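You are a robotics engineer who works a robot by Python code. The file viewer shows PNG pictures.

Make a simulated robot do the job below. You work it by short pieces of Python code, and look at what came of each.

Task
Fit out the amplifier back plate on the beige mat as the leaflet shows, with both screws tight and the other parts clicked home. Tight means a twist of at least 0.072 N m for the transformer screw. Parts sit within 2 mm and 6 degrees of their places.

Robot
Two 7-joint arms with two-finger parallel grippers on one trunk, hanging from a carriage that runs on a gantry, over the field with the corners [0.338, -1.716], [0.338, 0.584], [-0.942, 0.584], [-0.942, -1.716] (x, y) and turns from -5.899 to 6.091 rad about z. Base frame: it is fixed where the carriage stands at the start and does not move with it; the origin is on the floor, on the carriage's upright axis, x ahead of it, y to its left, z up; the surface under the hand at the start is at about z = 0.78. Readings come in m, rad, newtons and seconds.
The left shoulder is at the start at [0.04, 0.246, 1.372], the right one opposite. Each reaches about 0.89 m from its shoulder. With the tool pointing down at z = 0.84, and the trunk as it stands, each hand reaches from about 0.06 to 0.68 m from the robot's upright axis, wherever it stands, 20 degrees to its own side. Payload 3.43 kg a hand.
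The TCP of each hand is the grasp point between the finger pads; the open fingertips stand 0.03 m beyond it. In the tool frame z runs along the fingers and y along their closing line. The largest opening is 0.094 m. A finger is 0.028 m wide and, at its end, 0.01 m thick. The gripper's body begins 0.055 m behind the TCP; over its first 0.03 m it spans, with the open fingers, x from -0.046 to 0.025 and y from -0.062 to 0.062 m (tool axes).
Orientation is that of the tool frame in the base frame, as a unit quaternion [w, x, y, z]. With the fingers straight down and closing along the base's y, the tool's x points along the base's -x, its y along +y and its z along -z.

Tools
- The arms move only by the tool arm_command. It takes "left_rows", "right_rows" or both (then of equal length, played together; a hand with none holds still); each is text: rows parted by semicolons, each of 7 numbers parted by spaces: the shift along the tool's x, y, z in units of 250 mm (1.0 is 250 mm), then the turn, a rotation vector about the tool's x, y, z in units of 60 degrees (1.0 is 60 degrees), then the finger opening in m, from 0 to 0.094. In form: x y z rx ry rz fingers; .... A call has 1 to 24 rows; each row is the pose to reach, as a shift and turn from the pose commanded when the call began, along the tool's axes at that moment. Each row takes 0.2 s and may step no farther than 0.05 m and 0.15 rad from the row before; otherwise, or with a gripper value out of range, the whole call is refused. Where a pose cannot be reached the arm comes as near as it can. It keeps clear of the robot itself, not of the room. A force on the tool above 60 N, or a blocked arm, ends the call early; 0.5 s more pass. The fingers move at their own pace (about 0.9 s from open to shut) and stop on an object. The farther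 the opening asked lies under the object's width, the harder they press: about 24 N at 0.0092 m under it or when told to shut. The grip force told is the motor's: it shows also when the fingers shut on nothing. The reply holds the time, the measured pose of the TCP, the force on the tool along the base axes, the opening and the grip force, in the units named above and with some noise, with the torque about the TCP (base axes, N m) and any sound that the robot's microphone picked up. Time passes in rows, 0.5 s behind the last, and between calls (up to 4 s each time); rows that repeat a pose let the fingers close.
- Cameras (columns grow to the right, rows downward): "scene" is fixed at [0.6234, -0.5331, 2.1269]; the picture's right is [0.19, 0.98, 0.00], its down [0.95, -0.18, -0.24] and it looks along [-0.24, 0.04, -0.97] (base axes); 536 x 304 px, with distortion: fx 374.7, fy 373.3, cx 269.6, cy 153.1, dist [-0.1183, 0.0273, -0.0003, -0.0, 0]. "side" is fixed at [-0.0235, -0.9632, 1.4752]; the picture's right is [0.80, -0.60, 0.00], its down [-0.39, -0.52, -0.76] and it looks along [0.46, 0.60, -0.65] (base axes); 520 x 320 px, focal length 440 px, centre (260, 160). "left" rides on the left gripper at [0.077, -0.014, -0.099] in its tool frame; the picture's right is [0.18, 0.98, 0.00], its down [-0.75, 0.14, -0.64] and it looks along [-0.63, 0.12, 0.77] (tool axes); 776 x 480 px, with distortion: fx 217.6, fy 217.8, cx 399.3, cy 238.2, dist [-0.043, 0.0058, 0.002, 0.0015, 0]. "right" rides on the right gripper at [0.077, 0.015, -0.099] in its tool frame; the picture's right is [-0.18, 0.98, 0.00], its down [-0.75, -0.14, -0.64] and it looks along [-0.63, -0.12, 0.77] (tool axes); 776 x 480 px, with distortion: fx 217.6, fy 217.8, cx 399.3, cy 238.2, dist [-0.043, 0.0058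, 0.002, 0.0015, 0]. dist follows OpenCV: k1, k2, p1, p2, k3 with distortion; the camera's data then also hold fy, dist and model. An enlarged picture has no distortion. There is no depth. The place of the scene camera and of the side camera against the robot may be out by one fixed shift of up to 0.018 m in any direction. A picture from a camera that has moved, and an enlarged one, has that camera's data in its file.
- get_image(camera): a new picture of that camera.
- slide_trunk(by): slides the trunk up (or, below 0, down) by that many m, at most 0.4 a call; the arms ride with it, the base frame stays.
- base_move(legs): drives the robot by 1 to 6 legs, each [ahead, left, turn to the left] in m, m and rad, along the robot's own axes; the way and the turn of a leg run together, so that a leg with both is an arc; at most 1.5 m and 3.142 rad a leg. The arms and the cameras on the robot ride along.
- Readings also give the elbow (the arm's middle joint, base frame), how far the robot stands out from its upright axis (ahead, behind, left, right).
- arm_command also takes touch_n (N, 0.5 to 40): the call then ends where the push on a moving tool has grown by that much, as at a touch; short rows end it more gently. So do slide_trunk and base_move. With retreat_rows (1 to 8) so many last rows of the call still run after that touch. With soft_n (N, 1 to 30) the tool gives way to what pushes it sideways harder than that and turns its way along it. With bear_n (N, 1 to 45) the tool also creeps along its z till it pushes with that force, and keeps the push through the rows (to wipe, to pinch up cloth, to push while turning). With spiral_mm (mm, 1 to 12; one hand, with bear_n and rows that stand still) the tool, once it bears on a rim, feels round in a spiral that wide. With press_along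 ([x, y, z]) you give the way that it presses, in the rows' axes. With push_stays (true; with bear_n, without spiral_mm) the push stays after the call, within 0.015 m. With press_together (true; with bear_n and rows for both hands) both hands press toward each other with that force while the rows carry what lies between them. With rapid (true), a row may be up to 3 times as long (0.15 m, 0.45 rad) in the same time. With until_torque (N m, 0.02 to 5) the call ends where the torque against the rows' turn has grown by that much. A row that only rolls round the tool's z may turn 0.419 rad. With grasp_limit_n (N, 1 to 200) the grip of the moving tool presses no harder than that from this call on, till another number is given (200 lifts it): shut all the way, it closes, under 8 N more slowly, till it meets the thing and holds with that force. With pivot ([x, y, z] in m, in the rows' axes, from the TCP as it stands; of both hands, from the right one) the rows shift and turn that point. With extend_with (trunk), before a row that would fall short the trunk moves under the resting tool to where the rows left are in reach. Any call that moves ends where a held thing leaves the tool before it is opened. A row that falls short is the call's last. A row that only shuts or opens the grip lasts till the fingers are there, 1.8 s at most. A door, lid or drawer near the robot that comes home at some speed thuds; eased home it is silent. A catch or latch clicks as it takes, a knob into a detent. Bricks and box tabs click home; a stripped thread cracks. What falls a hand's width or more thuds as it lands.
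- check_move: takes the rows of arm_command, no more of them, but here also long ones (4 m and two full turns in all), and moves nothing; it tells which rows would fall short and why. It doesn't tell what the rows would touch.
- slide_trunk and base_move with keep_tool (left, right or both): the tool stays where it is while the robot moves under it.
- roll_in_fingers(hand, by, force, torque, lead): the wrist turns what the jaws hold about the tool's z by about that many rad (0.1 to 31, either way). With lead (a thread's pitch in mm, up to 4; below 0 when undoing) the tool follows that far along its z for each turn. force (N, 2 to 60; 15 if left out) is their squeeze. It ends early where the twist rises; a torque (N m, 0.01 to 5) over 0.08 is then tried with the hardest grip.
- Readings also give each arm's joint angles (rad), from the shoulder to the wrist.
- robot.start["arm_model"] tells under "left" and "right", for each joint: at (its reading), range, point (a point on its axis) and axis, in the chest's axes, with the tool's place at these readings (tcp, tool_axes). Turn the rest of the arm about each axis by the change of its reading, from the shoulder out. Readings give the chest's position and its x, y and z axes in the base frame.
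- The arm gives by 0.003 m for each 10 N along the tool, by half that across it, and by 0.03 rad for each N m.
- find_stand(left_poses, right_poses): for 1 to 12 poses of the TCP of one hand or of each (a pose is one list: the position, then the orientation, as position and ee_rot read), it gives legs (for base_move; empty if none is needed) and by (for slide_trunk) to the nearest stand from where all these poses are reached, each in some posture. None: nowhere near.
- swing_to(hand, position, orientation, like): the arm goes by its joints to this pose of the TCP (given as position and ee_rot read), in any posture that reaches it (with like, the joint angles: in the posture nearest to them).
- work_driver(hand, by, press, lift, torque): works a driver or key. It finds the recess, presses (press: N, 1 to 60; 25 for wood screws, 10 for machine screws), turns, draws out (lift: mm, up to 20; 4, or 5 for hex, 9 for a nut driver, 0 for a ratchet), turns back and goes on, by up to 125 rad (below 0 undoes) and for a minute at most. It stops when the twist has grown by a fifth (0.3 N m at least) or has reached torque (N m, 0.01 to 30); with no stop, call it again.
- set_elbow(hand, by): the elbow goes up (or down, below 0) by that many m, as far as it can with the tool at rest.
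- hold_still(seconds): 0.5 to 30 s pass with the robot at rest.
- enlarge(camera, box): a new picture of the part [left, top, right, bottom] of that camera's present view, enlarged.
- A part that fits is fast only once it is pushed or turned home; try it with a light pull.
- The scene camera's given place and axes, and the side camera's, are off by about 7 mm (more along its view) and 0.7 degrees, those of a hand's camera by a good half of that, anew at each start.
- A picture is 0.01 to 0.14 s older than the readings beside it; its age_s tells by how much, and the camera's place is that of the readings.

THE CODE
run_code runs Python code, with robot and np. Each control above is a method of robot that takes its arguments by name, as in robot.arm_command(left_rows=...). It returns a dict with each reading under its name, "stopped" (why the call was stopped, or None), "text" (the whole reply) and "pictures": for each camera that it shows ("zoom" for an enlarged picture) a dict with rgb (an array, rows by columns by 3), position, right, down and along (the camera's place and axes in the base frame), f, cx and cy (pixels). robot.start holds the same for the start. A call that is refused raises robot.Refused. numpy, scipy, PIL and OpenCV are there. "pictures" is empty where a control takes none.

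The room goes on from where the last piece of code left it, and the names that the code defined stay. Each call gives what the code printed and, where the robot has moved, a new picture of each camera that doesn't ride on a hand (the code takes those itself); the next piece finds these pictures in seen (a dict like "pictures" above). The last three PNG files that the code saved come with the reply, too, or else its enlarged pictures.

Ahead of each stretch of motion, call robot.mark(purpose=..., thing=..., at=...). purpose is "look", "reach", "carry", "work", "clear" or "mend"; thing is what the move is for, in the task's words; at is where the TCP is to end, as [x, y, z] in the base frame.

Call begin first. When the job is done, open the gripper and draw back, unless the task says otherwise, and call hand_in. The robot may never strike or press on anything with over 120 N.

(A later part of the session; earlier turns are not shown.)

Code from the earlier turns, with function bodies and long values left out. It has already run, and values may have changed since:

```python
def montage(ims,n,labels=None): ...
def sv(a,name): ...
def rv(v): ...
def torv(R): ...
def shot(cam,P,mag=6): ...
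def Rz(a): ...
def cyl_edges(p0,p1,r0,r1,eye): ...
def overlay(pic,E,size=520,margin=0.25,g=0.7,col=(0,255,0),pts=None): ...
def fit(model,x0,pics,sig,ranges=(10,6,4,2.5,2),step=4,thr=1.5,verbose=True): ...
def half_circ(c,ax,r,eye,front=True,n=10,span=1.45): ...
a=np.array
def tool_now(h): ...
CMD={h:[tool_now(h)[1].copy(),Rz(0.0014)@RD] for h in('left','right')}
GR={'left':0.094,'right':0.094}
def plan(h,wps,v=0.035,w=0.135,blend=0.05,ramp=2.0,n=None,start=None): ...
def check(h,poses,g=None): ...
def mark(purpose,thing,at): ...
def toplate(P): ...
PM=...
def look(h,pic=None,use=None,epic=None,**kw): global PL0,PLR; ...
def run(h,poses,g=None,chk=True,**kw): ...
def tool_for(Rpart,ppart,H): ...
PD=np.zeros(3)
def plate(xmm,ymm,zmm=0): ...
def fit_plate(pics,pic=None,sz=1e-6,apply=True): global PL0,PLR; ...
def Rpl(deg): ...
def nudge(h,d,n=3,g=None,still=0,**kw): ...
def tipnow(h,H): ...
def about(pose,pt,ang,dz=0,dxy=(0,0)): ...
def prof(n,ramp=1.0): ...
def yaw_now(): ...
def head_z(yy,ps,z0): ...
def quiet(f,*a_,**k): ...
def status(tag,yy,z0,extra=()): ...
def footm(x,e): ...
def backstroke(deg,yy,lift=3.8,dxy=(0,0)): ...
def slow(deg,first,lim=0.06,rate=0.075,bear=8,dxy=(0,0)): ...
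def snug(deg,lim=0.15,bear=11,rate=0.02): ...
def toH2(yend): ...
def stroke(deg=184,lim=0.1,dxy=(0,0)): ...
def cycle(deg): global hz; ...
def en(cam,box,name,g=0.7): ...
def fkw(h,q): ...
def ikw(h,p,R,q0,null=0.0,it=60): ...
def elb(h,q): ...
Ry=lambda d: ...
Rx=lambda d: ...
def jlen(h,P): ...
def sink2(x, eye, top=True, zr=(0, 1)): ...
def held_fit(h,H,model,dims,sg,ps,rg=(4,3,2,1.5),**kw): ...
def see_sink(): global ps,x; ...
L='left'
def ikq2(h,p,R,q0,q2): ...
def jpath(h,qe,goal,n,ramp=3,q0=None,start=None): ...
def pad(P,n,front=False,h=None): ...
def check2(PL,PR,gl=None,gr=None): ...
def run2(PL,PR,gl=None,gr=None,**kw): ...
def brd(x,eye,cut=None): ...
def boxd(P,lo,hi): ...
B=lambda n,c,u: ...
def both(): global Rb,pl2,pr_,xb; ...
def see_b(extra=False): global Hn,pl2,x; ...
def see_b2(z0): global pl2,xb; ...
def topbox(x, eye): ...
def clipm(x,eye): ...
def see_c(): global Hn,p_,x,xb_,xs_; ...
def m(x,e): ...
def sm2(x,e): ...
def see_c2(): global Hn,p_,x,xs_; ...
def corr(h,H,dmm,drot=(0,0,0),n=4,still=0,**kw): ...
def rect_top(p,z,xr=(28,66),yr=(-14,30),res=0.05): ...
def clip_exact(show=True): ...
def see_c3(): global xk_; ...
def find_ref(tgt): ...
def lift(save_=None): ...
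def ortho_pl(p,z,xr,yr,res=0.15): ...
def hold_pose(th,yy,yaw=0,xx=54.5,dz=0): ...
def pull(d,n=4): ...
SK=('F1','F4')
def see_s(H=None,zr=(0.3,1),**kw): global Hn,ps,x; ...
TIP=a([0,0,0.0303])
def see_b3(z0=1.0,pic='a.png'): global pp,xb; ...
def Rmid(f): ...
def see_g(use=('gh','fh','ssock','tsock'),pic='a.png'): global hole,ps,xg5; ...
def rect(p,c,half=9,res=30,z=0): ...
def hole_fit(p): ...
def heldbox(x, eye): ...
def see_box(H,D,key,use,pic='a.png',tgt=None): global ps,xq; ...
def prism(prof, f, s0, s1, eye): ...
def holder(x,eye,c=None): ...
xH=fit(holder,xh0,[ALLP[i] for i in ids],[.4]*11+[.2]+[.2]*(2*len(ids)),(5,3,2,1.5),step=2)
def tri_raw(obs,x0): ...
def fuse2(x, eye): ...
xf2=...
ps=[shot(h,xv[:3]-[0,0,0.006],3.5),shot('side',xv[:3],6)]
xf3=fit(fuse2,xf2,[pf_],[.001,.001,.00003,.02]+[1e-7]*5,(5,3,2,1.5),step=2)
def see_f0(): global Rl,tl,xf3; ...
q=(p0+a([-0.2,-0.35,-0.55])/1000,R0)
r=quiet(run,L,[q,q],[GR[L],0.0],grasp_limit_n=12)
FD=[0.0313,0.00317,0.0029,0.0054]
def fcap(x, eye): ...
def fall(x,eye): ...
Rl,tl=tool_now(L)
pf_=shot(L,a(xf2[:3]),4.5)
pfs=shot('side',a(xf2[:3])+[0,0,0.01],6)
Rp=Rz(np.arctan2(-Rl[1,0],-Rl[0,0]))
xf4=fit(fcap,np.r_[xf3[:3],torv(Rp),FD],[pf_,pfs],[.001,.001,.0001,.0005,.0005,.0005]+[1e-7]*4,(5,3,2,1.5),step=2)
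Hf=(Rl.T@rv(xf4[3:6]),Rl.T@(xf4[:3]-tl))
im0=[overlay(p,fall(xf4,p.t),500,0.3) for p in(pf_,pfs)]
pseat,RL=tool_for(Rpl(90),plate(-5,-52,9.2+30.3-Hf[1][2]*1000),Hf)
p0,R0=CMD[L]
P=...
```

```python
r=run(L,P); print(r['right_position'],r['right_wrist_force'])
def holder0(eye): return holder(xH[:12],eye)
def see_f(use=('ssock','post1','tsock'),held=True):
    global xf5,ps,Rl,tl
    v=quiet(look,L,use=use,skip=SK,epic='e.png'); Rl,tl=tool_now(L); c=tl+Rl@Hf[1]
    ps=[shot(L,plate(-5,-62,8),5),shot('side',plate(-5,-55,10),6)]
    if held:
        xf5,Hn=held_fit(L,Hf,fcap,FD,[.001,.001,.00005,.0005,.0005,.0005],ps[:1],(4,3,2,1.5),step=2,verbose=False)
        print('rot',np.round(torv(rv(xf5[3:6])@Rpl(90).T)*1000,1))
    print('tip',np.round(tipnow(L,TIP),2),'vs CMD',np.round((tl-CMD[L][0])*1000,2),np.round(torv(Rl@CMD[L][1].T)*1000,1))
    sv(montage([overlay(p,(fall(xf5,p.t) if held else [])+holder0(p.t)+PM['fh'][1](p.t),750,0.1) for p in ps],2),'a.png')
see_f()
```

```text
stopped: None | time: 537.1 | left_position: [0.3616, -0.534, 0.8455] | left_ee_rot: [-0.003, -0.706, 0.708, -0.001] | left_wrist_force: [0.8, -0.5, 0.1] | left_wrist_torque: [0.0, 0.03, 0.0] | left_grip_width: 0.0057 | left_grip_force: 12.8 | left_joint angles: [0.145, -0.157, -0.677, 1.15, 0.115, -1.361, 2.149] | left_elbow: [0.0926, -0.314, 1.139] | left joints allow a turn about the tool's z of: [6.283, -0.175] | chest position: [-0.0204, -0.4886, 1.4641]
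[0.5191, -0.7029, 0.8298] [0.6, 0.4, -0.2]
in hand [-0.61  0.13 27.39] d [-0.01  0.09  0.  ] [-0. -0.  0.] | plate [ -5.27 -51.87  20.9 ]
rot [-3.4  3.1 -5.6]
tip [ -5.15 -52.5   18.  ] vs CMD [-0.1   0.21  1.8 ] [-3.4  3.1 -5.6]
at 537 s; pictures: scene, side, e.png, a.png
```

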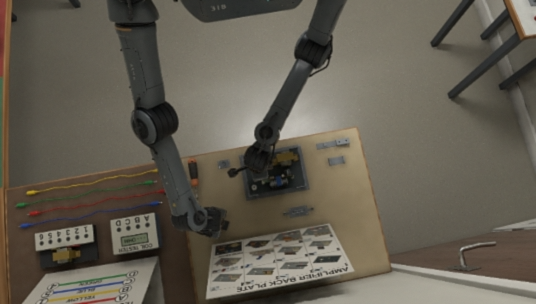

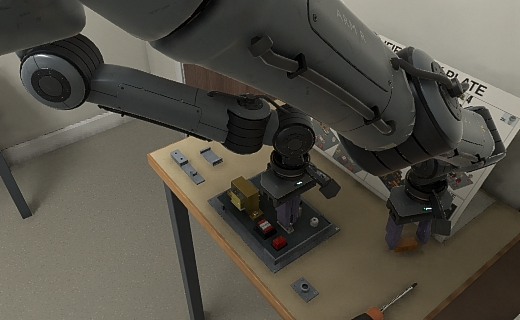

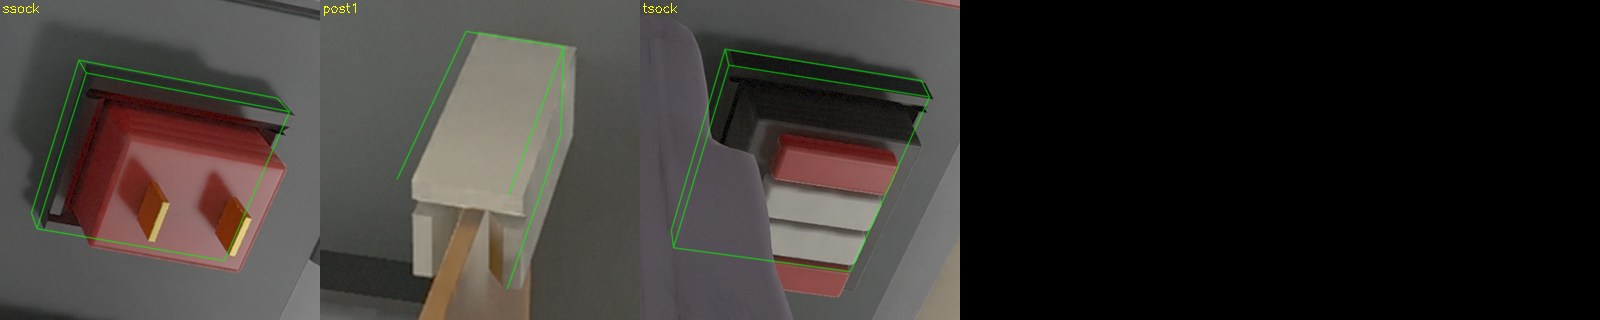

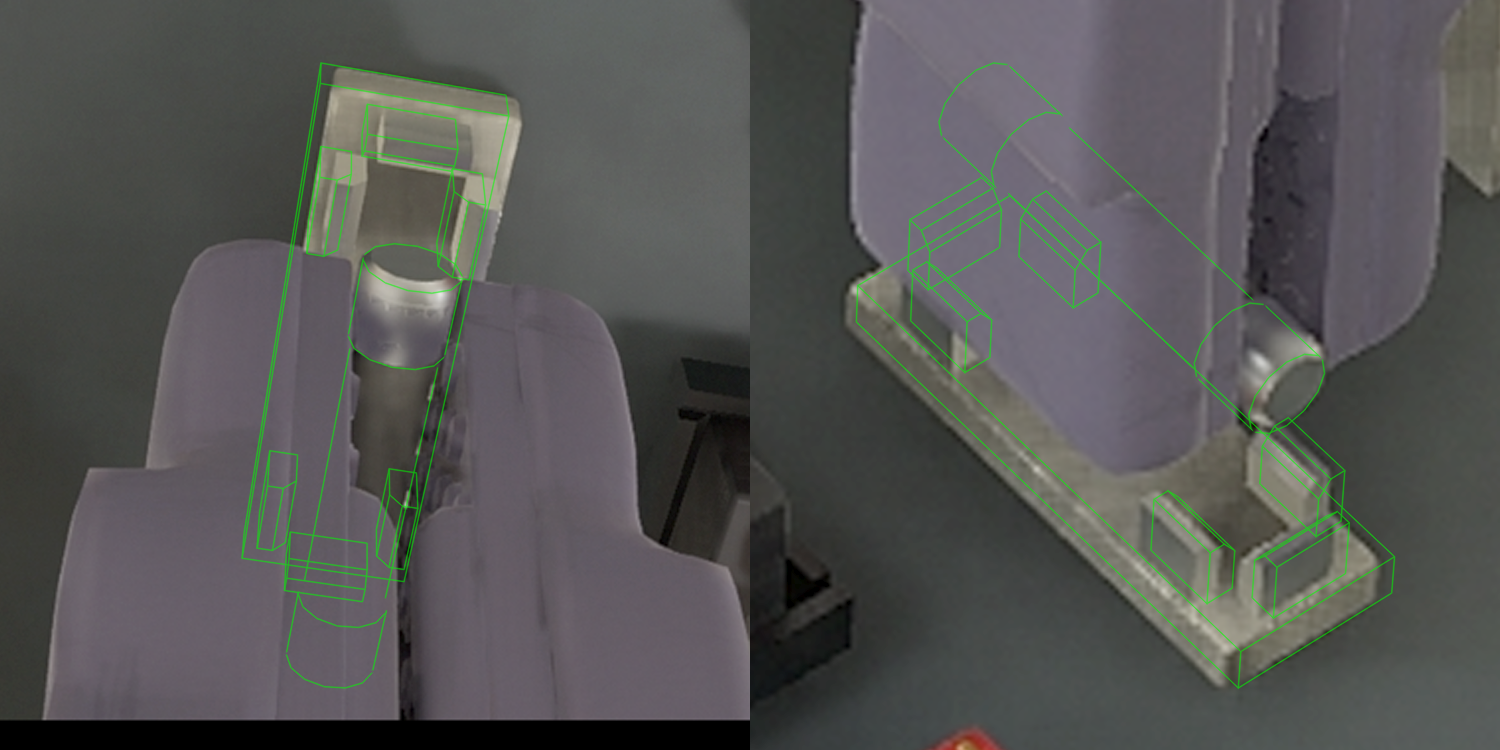

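```python
v=look(L,skip=SK,pic='e.png')
PD[0]-=0.0007; PD[2]-=0.003
pics={k:shot(L,plate(*PM[k][0]),5) for k in('fh','post1','ssock')}
fit_plate(pics,apply=True)
def near_end(x,eye):
    P0=a(x[:3]); Rr=Rpl(0)/1000; xi,xo,xt_,zb,zt,y0,y1,yi,yo,yt,w,z0=xH[:12]; f=lambda *q: P0+Rr@a(q)
    E=prism([(yi,z0),(yo,z0),(yo,zt),(yt,zt),(yi,zb)],lambda n,u,z: f(u,-n,z),-w,w,eye)
    E+=[(f(-5.5,-19.5,0.3),f(5.5,-19.5,0.3))]
    if eye[2]<1.2: E+=[(f(-6.5,-18.5,3.7),f(-6.5,-14,3.7)),(f(6.5,-18.5,0.3),f(6.5,-11,0.3))]
    else: E+=[(f(-6.5,-18.5,0.3),f(-6.5,0,0.3))]
    return E
def holder_seen():
    for p in ps:
        x=fit(near_end,plate(-5,-52,0),[p],[.001,.001,1e-7],(5,3,2,1.5),step=2,verbose=False); print(p.cam,'sees holder at',np.round(toplate(x),2))
see_f(use=('post1',)); holder_seen()
```

```text
left {'G2': [0.67, -0.13], 'G3': [0.75, -0.09], 'P2': [1.01, 0.77]}
pnp d [-0.14  0.33 -1.   -0.32  0.37 -0.92] sd [0.86 0.84 0.29 0.13 0.1  0.13] res {'G2': 0.4, 'G3': 0.5, 'P2': 0.3}
tool [ 0.3617 -0.5333  0.844 ] plate [ -4.74 -52.17  48.66] rot vs down [0.     0.0077 1.5681] | vs CMD [0.22 0.41 2.16] [-4.3  5.1 -5.3]
plate moved by [ 0.14  0.36 -0.67 -0.  ]
PD [-0.15  0.48 -1.2 ]
in hand [-0.61 -0.01 27.39] d [-0.01 -0.05  0.  ] [-0. -0. -0.] | plate [ -4.08 -52.06  21.3 ]
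rot [-4.4  5.2 -1.6]
tip [ -4.11 -52.69  18.39] vs CMD [0.25 0.44 2.19] [-4.4  5.2 -5.2]
left sees holder at [ -5.03 -51.84   0.  ]
side sees holder at [ -5.11 -51.94   0.  ]
at 537 s; pictures: e.png, a.png
```

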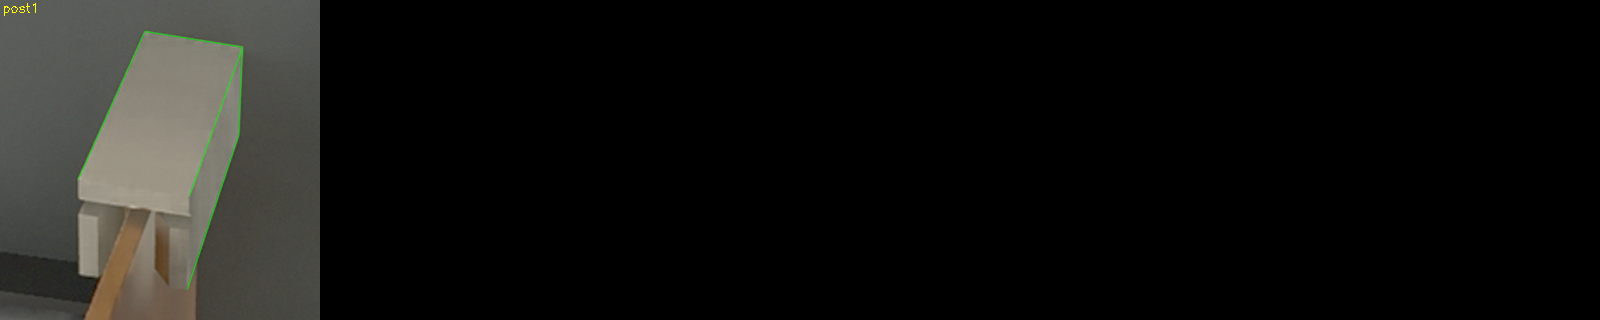

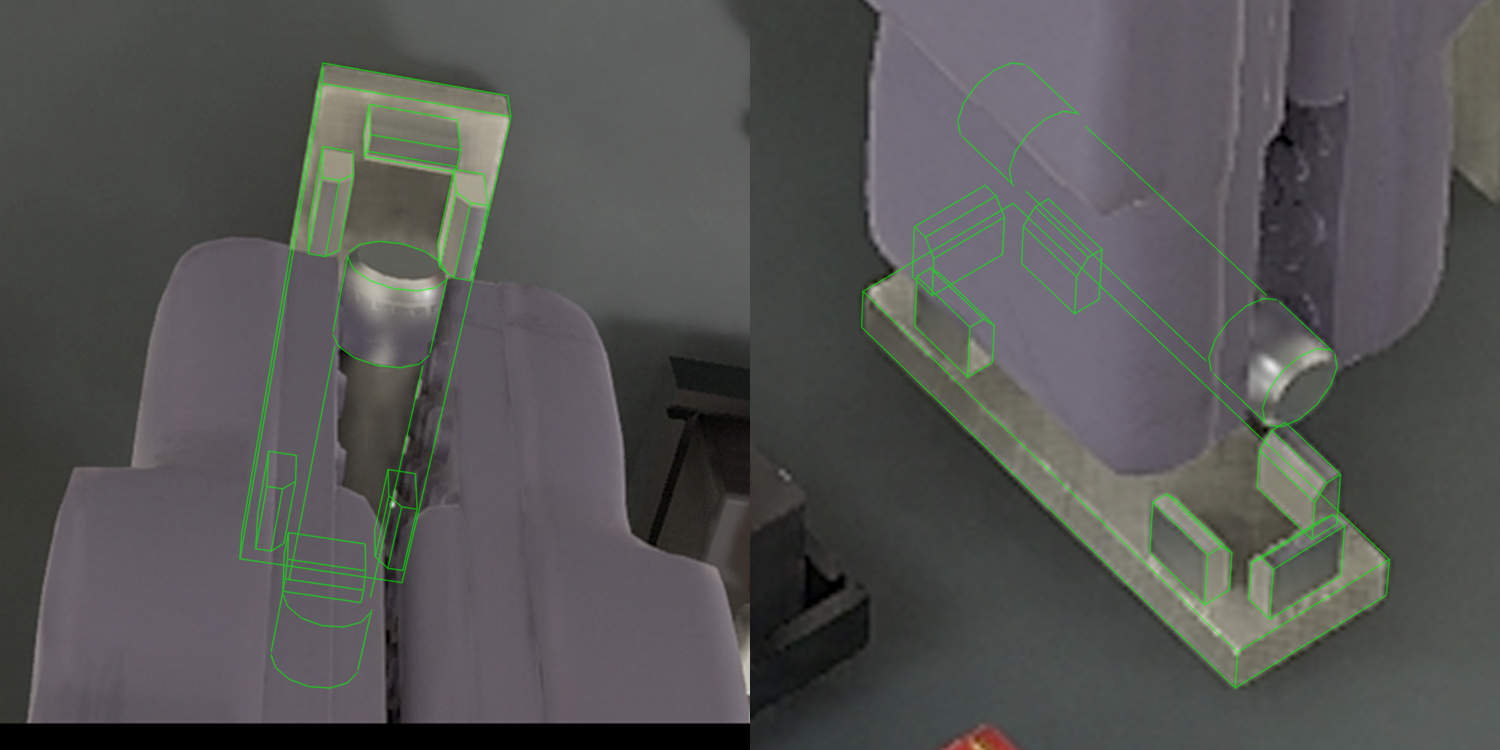

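```python
r=quiet(nudge,L,[-0.7,0.1,-6.6],n=4,touch_n=3); print(r['stopped'],r['left_wrist_force'])
see_f(use=('post1',)); holder_seen()
```

```text
None [-0.5, 0.1, 0.6]
in hand [-0.4   0.37 27.39] d [0.21 0.33 0.  ] [0. 0. 0.] | plate [ -5.3  -53.5   12.52]
rot [-3.5  5.8 -2.2]
tip [ -4.96 -53.91   9.61] vs CMD [ 0.12 -0.92  0.01] [-3.5  5.8 -5.9]
left sees holder at [ -5.01 -51.82   0.  ]
side sees holder at [ -5.11 -51.93   0.  ]
at 538 s; pictures: scene, side, e.png, a.png
```

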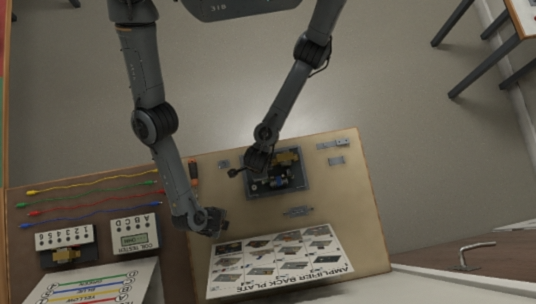

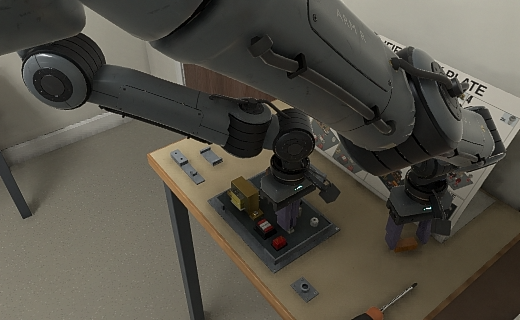

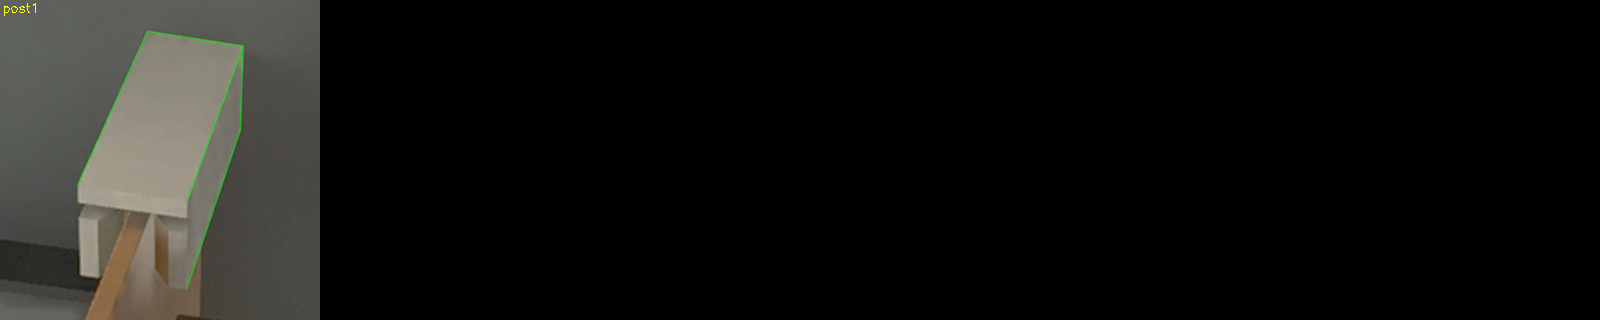

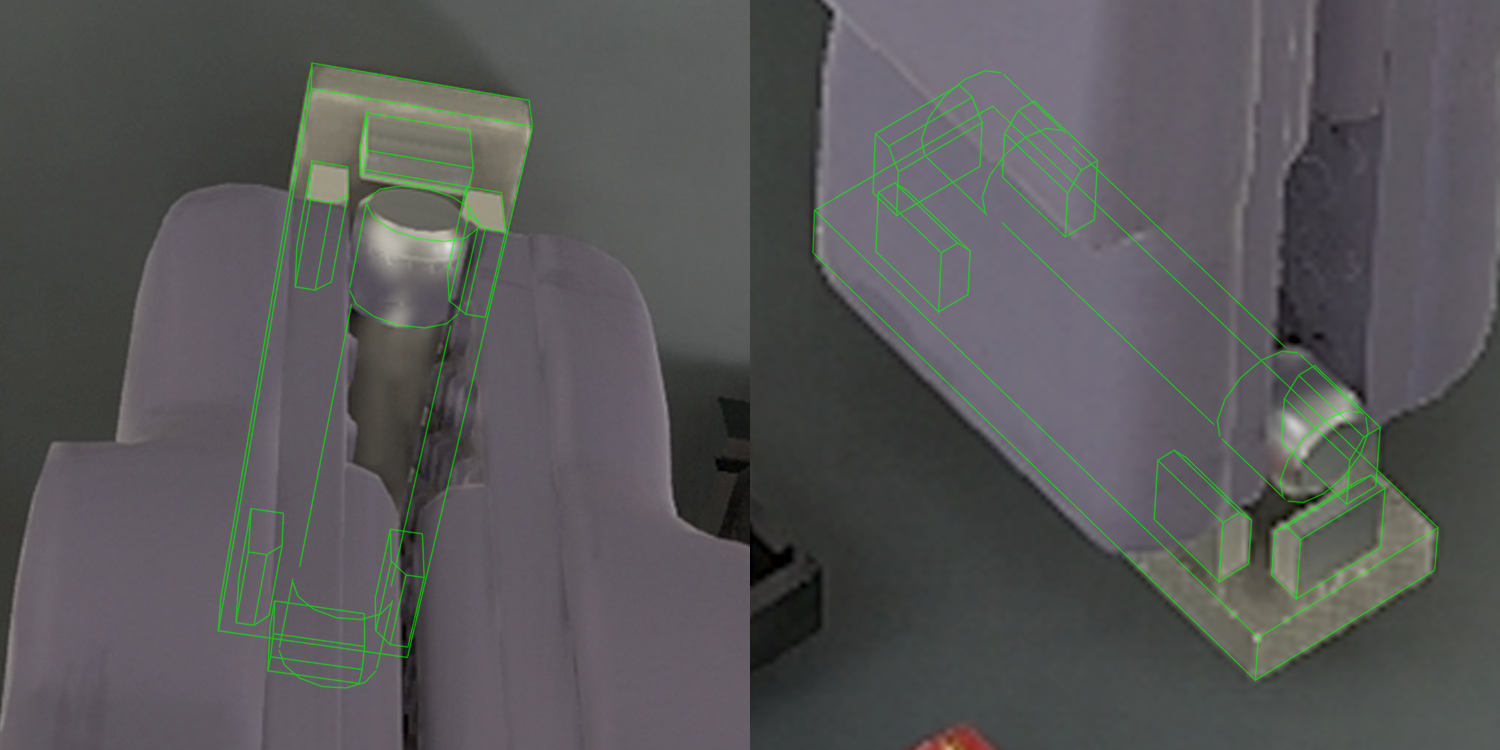

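```python
r=quiet(nudge,L,[0,0.9,-0.35],n=2); print(r['stopped'],r['left_wrist_force'])
see_f(use=('post1',)); holder_seen()
```

```text
None [0.0, -0.4, 0.4]
in hand [-0.6   0.03 27.39] d [ 0.01 -0.01  0.  ] [ 0.  0. -0.] | plate [ -4.58 -52.49  12.52]
rot [-3.9  5.5 -2. ]
tip [ -4.57 -53.1    9.61] vs CMD [ 0.5  -0.99  0.36] [-3.9  5.4 -5.6]
left sees holder at [ -5.01 -51.83   0.  ]
side sees holder at [ -5.14 -51.97   0.  ]
at 539 s; pictures: scene, side, e.png, a.png
```

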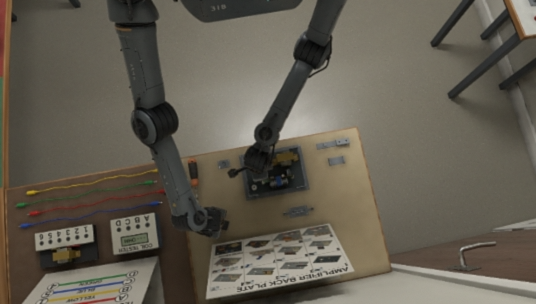

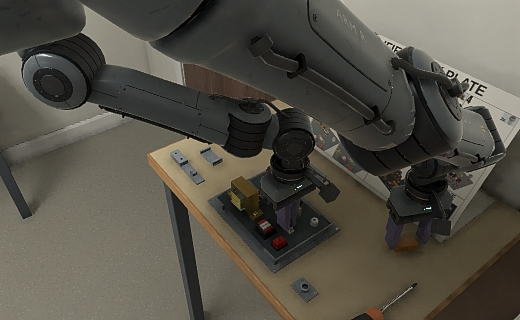

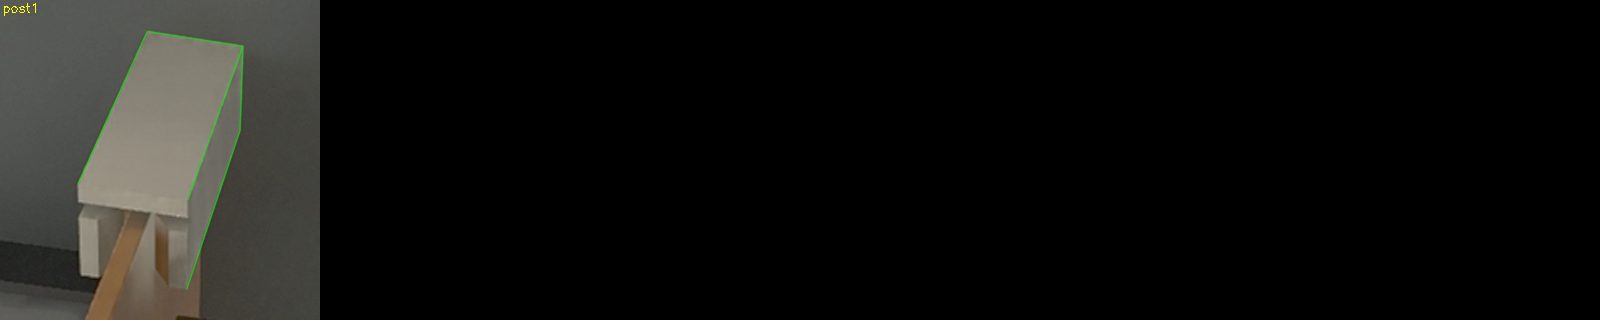

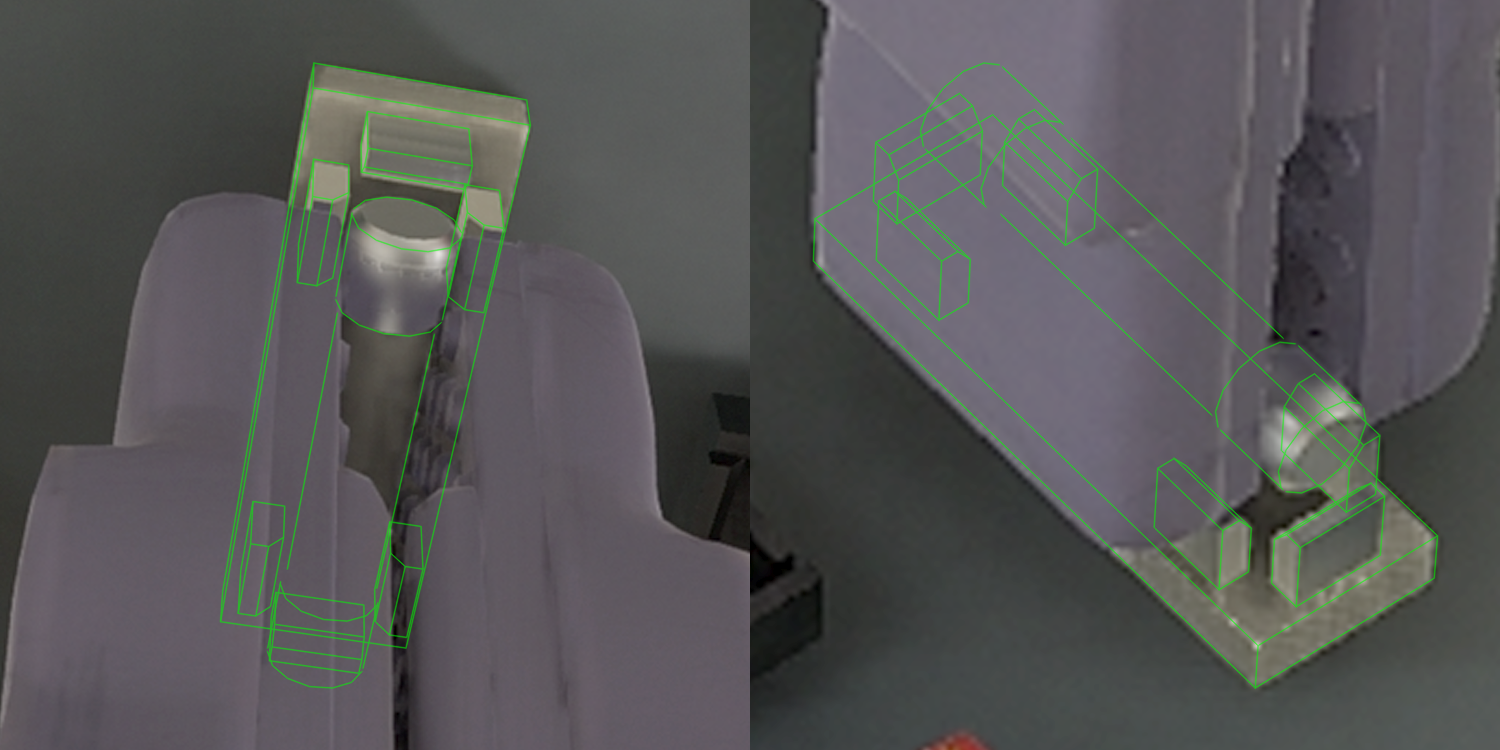

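```python
r=quiet(nudge,L,[-0.25,0.45,-0.6],n=1); print(r['stopped'],r['left_wrist_force'])
see_f(use=('post1',))
c=toplate(tl+Rl@Hf[1]); print('fuse',np.round(c,2))
if abs(c[0]+5.05)<0.7 and abs(c[1]+51.9)<0.5:
    r=quiet(run,L,[tuple(CMD[L])],0.012); print(r['time'],r['left_grip_width'],r['left_wrist_force'],r.get('heard'))
    see_f(use=('post1',),held=False)
    xf5=fit(fcap,np.r_[plate(-5,-52,8),torv(Rpl(90)),FD],ps,[.001,.001,.001,.0005,.0005,.0005]+[1e-7]*4,(4,3,2,1.5),step=2,verbose=False); print('fuse now',np.round(toplate(xf5[:3]),2))
    sv(montage([overlay(p,[],750,0.1,pts=[q_ for e in holder0(p.t) if e is not None for q_ in e]) for p in ps],2),'b.png')
```

```text
None [0.2, 0.3, 1.1]
in hand [-0.56  0.14 27.39] d [0.04 0.11 0.  ] [ 0. -0.  0.] | plate [ -5.57 -51.22  12.48]
rot [-4.3  5.3 -2.1]
tip [ -5.44 -51.8    9.57] vs CMD [-0.12 -0.13  0.92] [-4.3  5.3 -5.8]
fuse [ -5.46 -51.18  12.48]
at 539 s; pictures: scene, side, e.png, a.png
```

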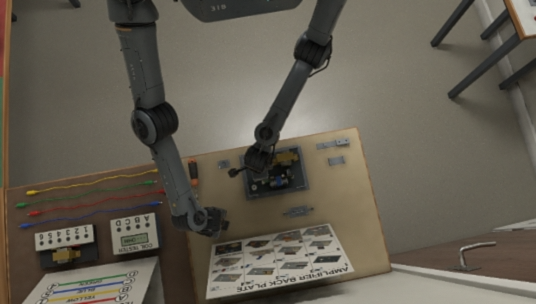

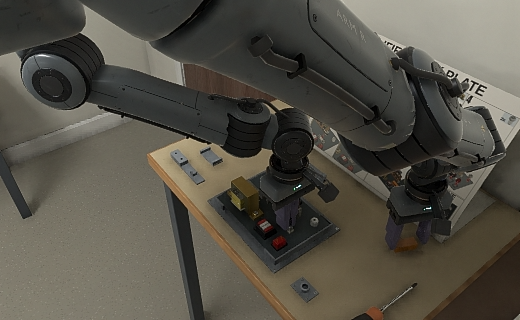

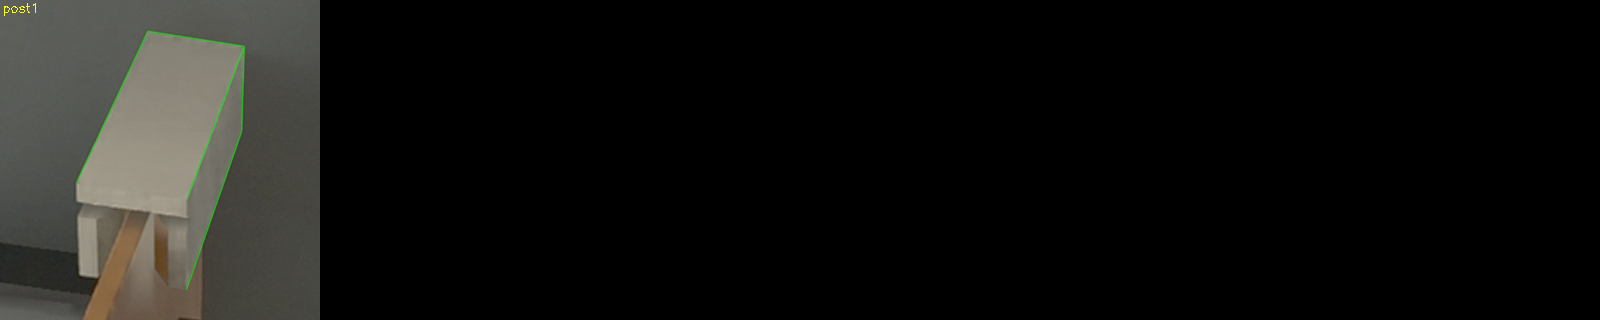

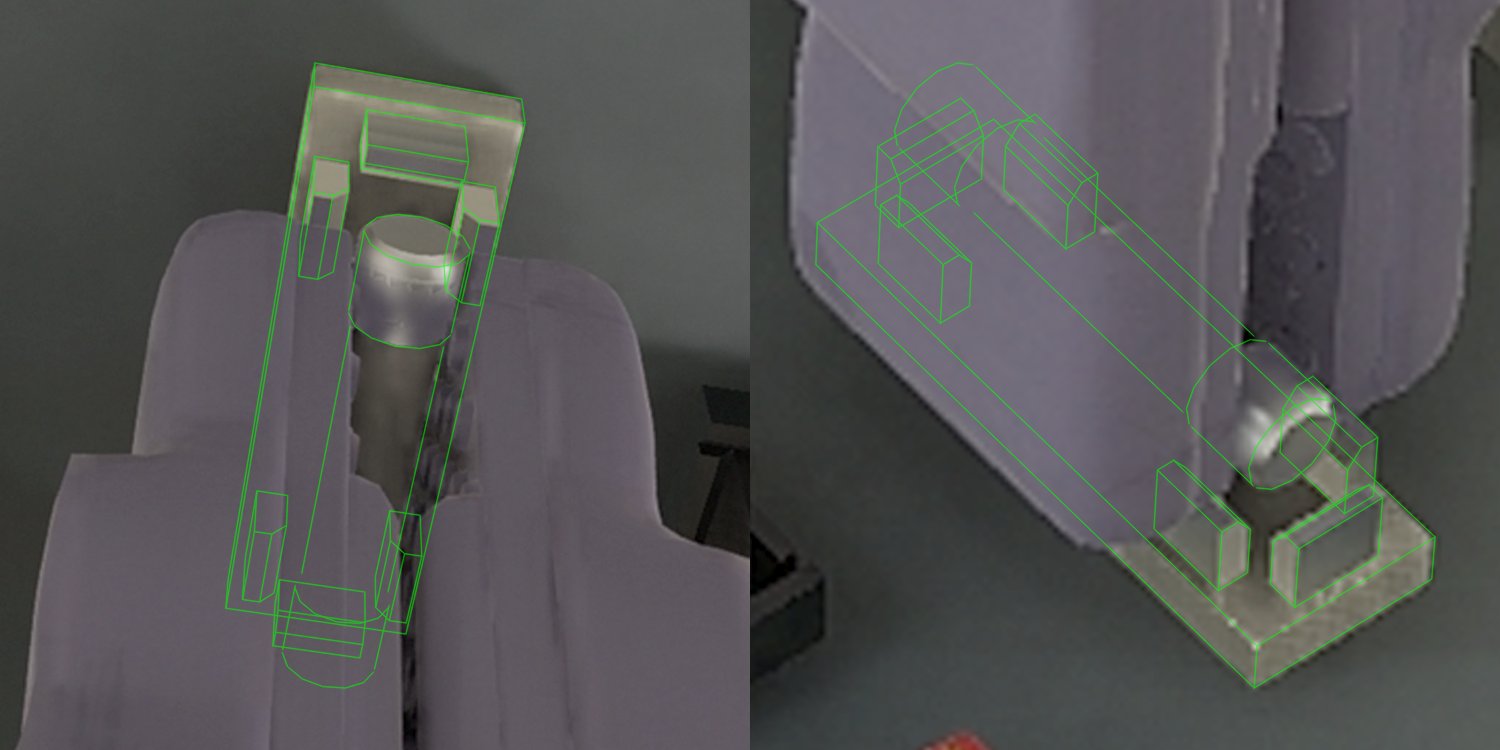

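```python
p0,R0=CMD[L]; q=(p0+a([0.12,-0.3,0.1])/1000,R0)
r=quiet(run,L,[q,q],[GR[L],0.012]); print(r['time'],r['stopped'],r['left_grip_width'],r['left_wrist_force'],r.get('heard'))
see_f(use=('post1',),held=False)
def fuse_now(z=8):
    global xf5
    pl_=shot(L,plate(-5,-54,8),4)
    xf5=fit(fcap,np.r_[plate(-5,-52,z),torv(Rpl(90)),FD],ps,[.001,.001,.001,.0005,.0005,.0005]+[1e-7]*4,(4,3,2,1.5),step=2,verbose=False); print('fuse now',np.round(toplate(xf5[:3]),2))
    pts=[q_ for e in holder0(pl_.t) if e is not None for q_ in e]
    sv(montage([overlay(p,[],650,0.1,pts=pts) for p in (pl_,ps[1])]+[overlay(p,fall(xf5,p.t),650,0.1,pts=pts) for p in (pl_,ps[1])],2),'a.png')
fuse_now()
```

```text
540.7 None 0.0144 [-0.3, 0.6, 0.2] None
tip [ -5.74 -52.95   9.41] vs CMD [-0.55 -0.99  0.66] [-3.8  5.1  2.7]
fuse now [ -4.84 -51.86   9.05]
at 541 s; pictures: scene, side, e.png, a.png
```

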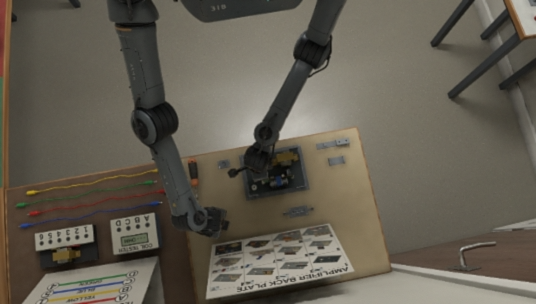

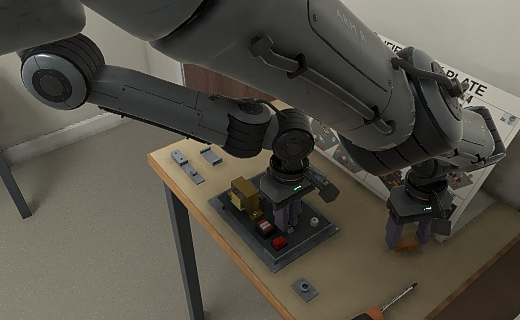

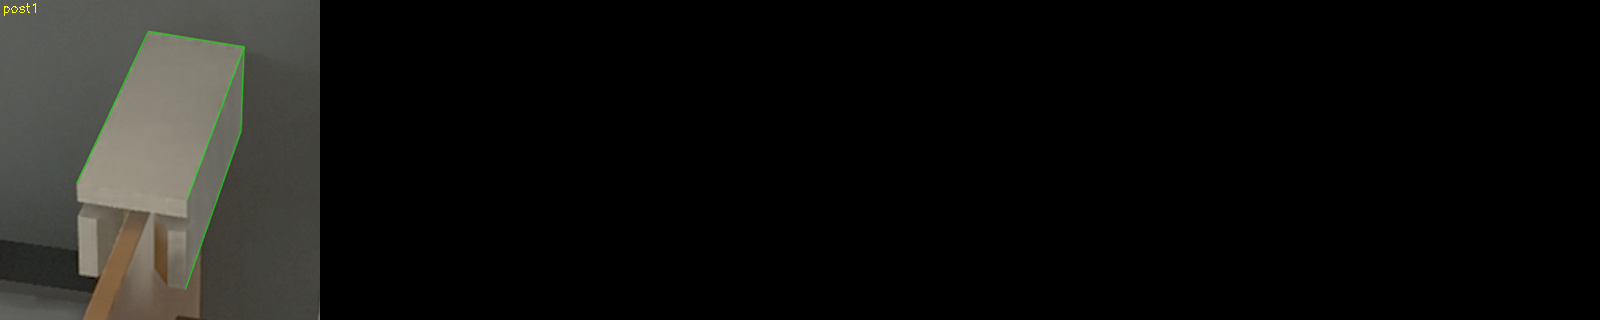

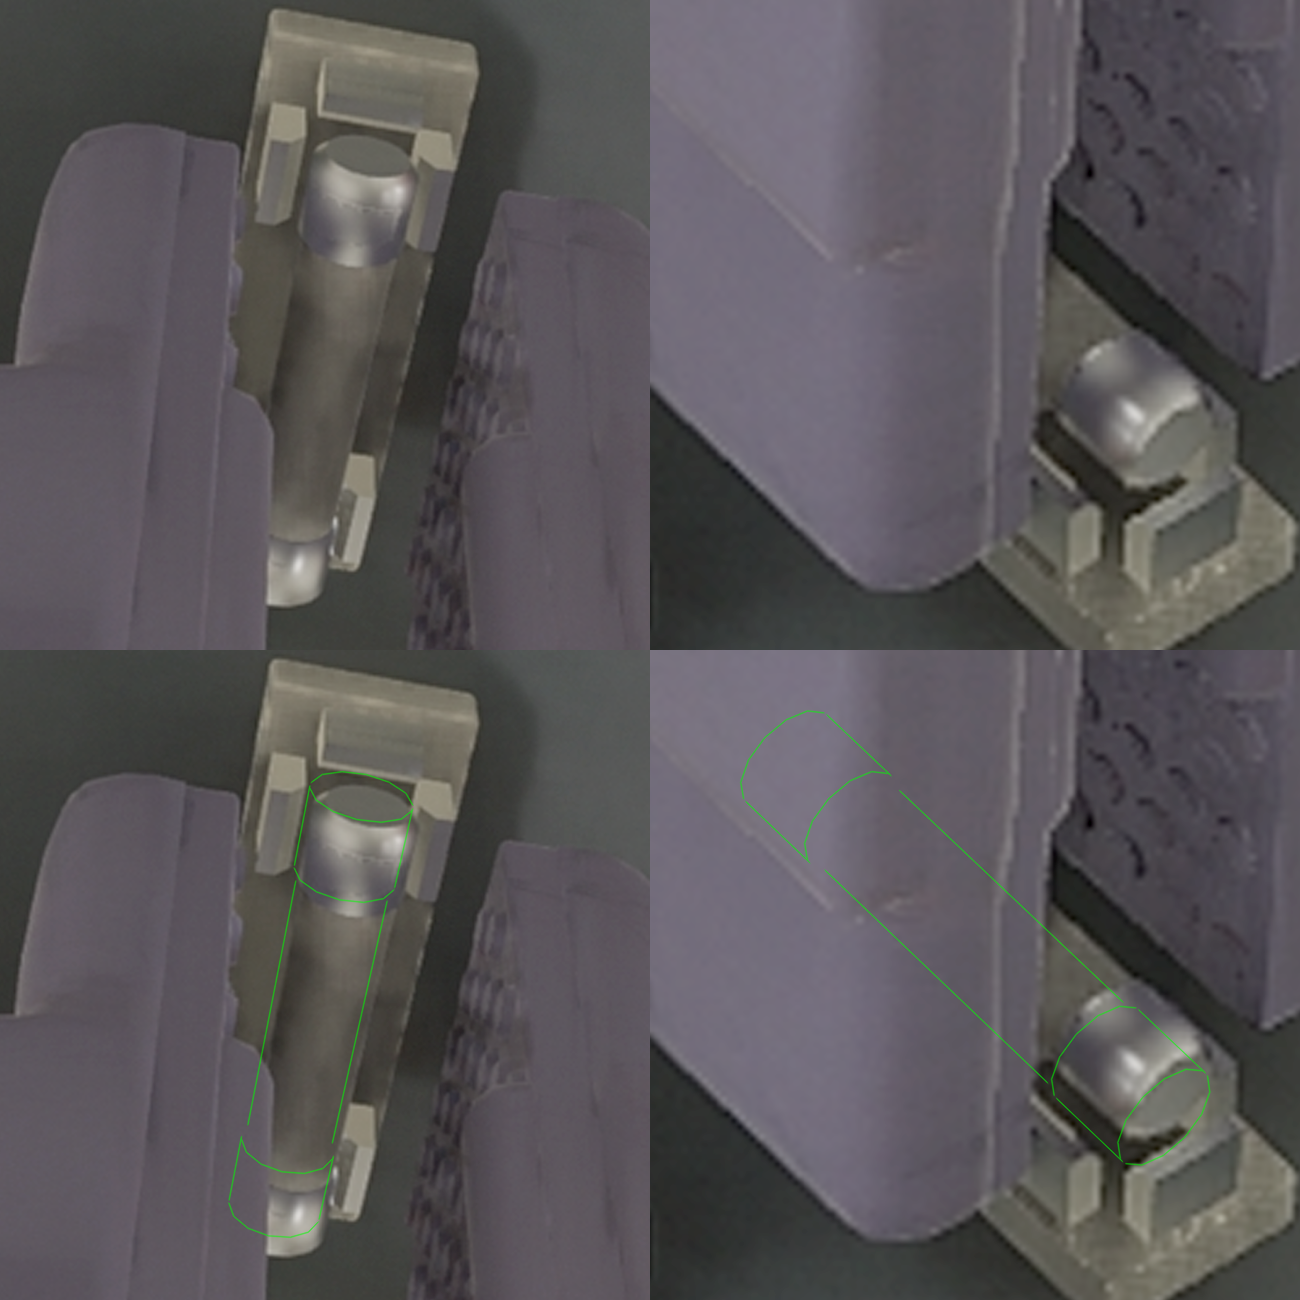

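```python
def fvis(x,eye):
    E=fall(x,eye)
    if eye[2]>1.2:   # side camera: only the near cap shows
        R=rv(x[3:6]); c=a(x[:3]); ax=R[:,0]*np.sign(R[:,0]@(eye-c)); e=c+ax*x[6]/2; e2=c+ax*(x[6]/2-x[9])
        return half_circ(e,ax,x[7]-0.0002,eye,front=False,n=6)+cyl_edges(e2,e,x[7],x[7],eye)+half_circ(e2,ax,x[7],eye,front=True,n=6)
    return E
def fuse_now(z=8,y=-52):
    global xf5
    pl_=shot(L,plate(-5,-54,8),4); p2=shot('side',plate(-5,-55,10),6)
    xf5=fit(fvis,np.r_[plate(-5,y,z),torv(Rpl(90)),FD],[pl_,p2,p2],[.001,.001,.002,.05,.05,.02]+[1e-7]*4,(4,3,2,1.5),step=2,verbose=False); ax=rv(xf5[3:6])[:,0]
    print('fuse now',np.round(toplate(xf5[:3]),2),'ends',[np.round(toplate(xf5[:3]+s*ax*0.016),2) for s in(-1,1)])
    pts=[q_ for e in holder0(pl_.t) if e is not None for q_ in e]
    sv(montage([overlay(p,[],650,0.1,pts=pts) for p in (pl_,p2)]+[overlay(p,fall(xf5,p.t)+holder0(p.t),650,0.1,pts=pts) for p in (pl_,p2)],2),'a.png')
fuse_now(10.4,-51.6)
```

```text
fuse now [ -5.09 -52.39  11.79] ends [array([ -5.08, -68.39,  11.81]), array([ -5.09, -36.39,  11.78])]
at 541 s; pictures: a.png
```

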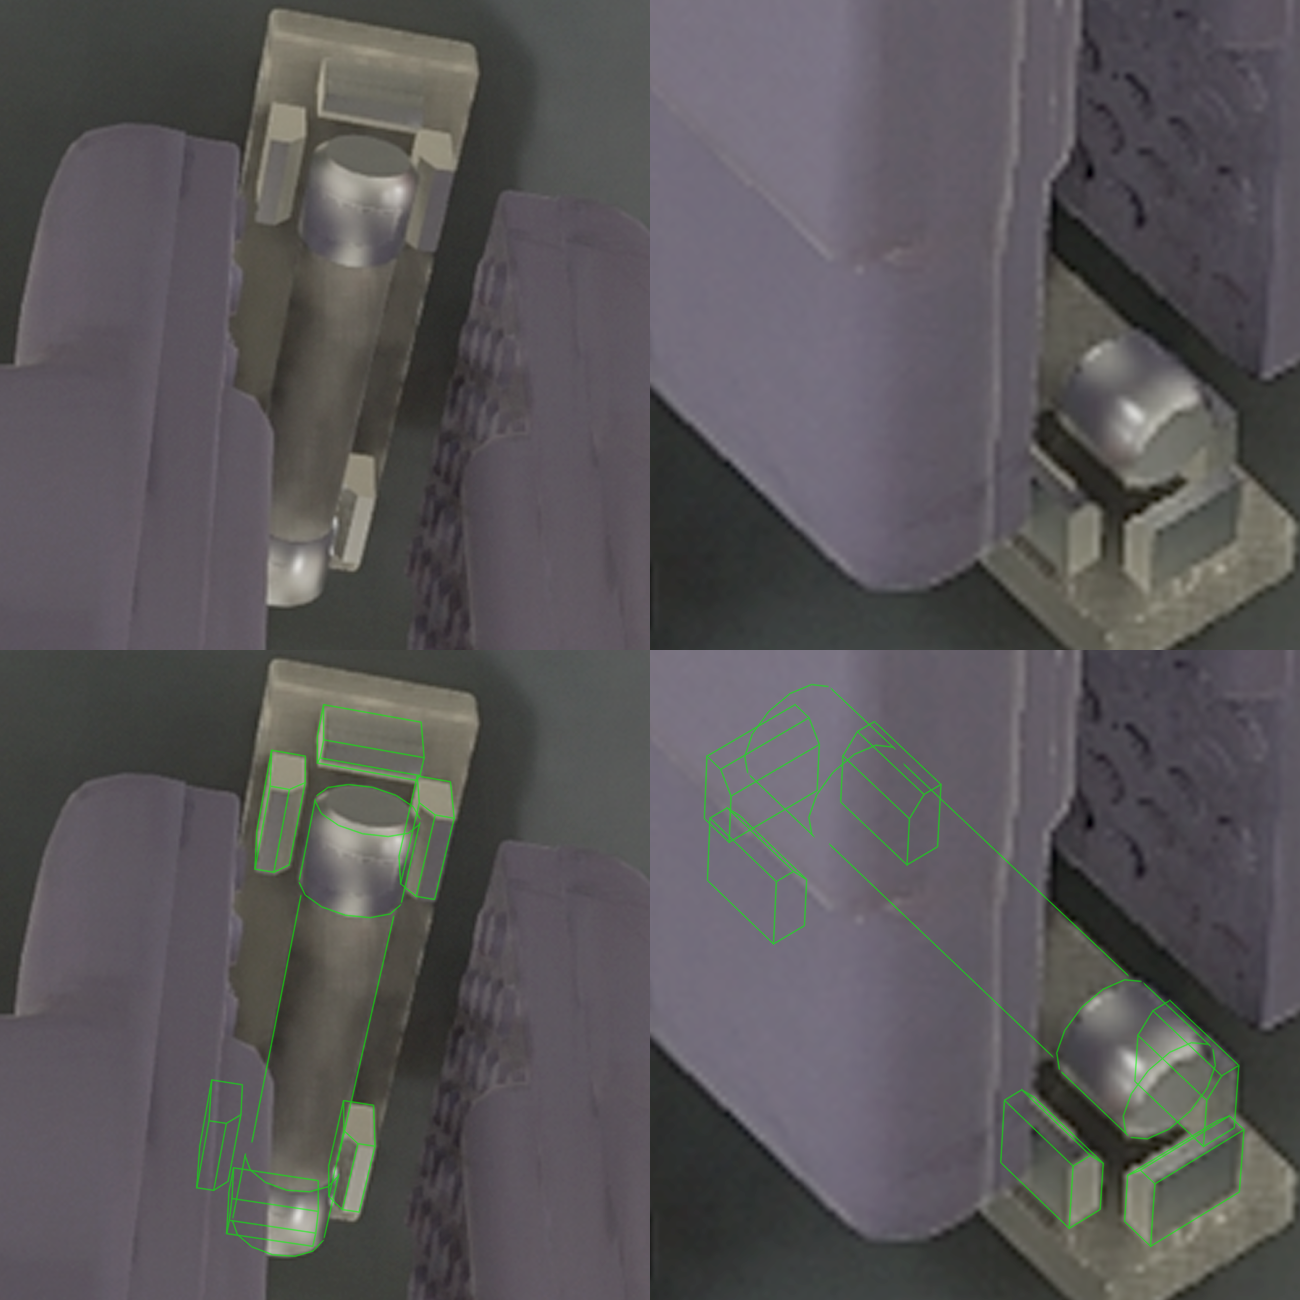

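```python
mark('work','fuse',plate(-5,-52,10.3)-RL@TIP)
p0,R0=CMD[L]
P=plan(L,[(p0+a([0.6,0.3,9.5])/1000,R0)],n=3,ramp=1.2)
r=quiet(run,L,P+[P[-1]],[0.012]*3+[0.0]); print(r['time'],r['stopped'],r['left_grip_width'],r['left_grip_force'],r['left_wrist_force'],r.get('heard'))
see_f(use=('post1',),held=False)
def cap_now(z,y=-52.2):
    global xf5
    pl_=shot(L,plate(-5,-62,8),5); p2=shot('side',plate(-5,-55,10),6)
    xf5=fit(fcap,np.r_[plate(-5,y,z),torv(Rpl(90)),FD],[pl_,p2],[.0005,.0005,.002,.0005,.0005,.0005]+[1e-7]*4,(4,3,2,1.5),step=2,verbose=False); print('fuse now',np.round(toplate(xf5[:3]),2))
    pts=[plate(-5+sx*7,-52+sy,z) for sx in(-1,1) for sy in(-21,-3) for z in(0,16)]
    sv(montage([overlay(p,[],600,0.1,pts=pts) for p in (pl_,p2)]+[overlay(p,fall(xf5,p.t)+holder0(p.t),600,0.1,pts=pts) for p in (pl_,p2)],2),'a.png')
cap_now(8.2)
```

```text
542.0 None 0.0 0.4 [-0.6, 0.3, 0.8] None
tip [ -6.18 -51.68  18.36] vs CMD [-1.61 -0.01  0.11] [-4.1  4.2  2.4]
fuse now [ -5.   -52.41   9.05]
at 542 s; pictures: scene, side, e.png, a.png
```

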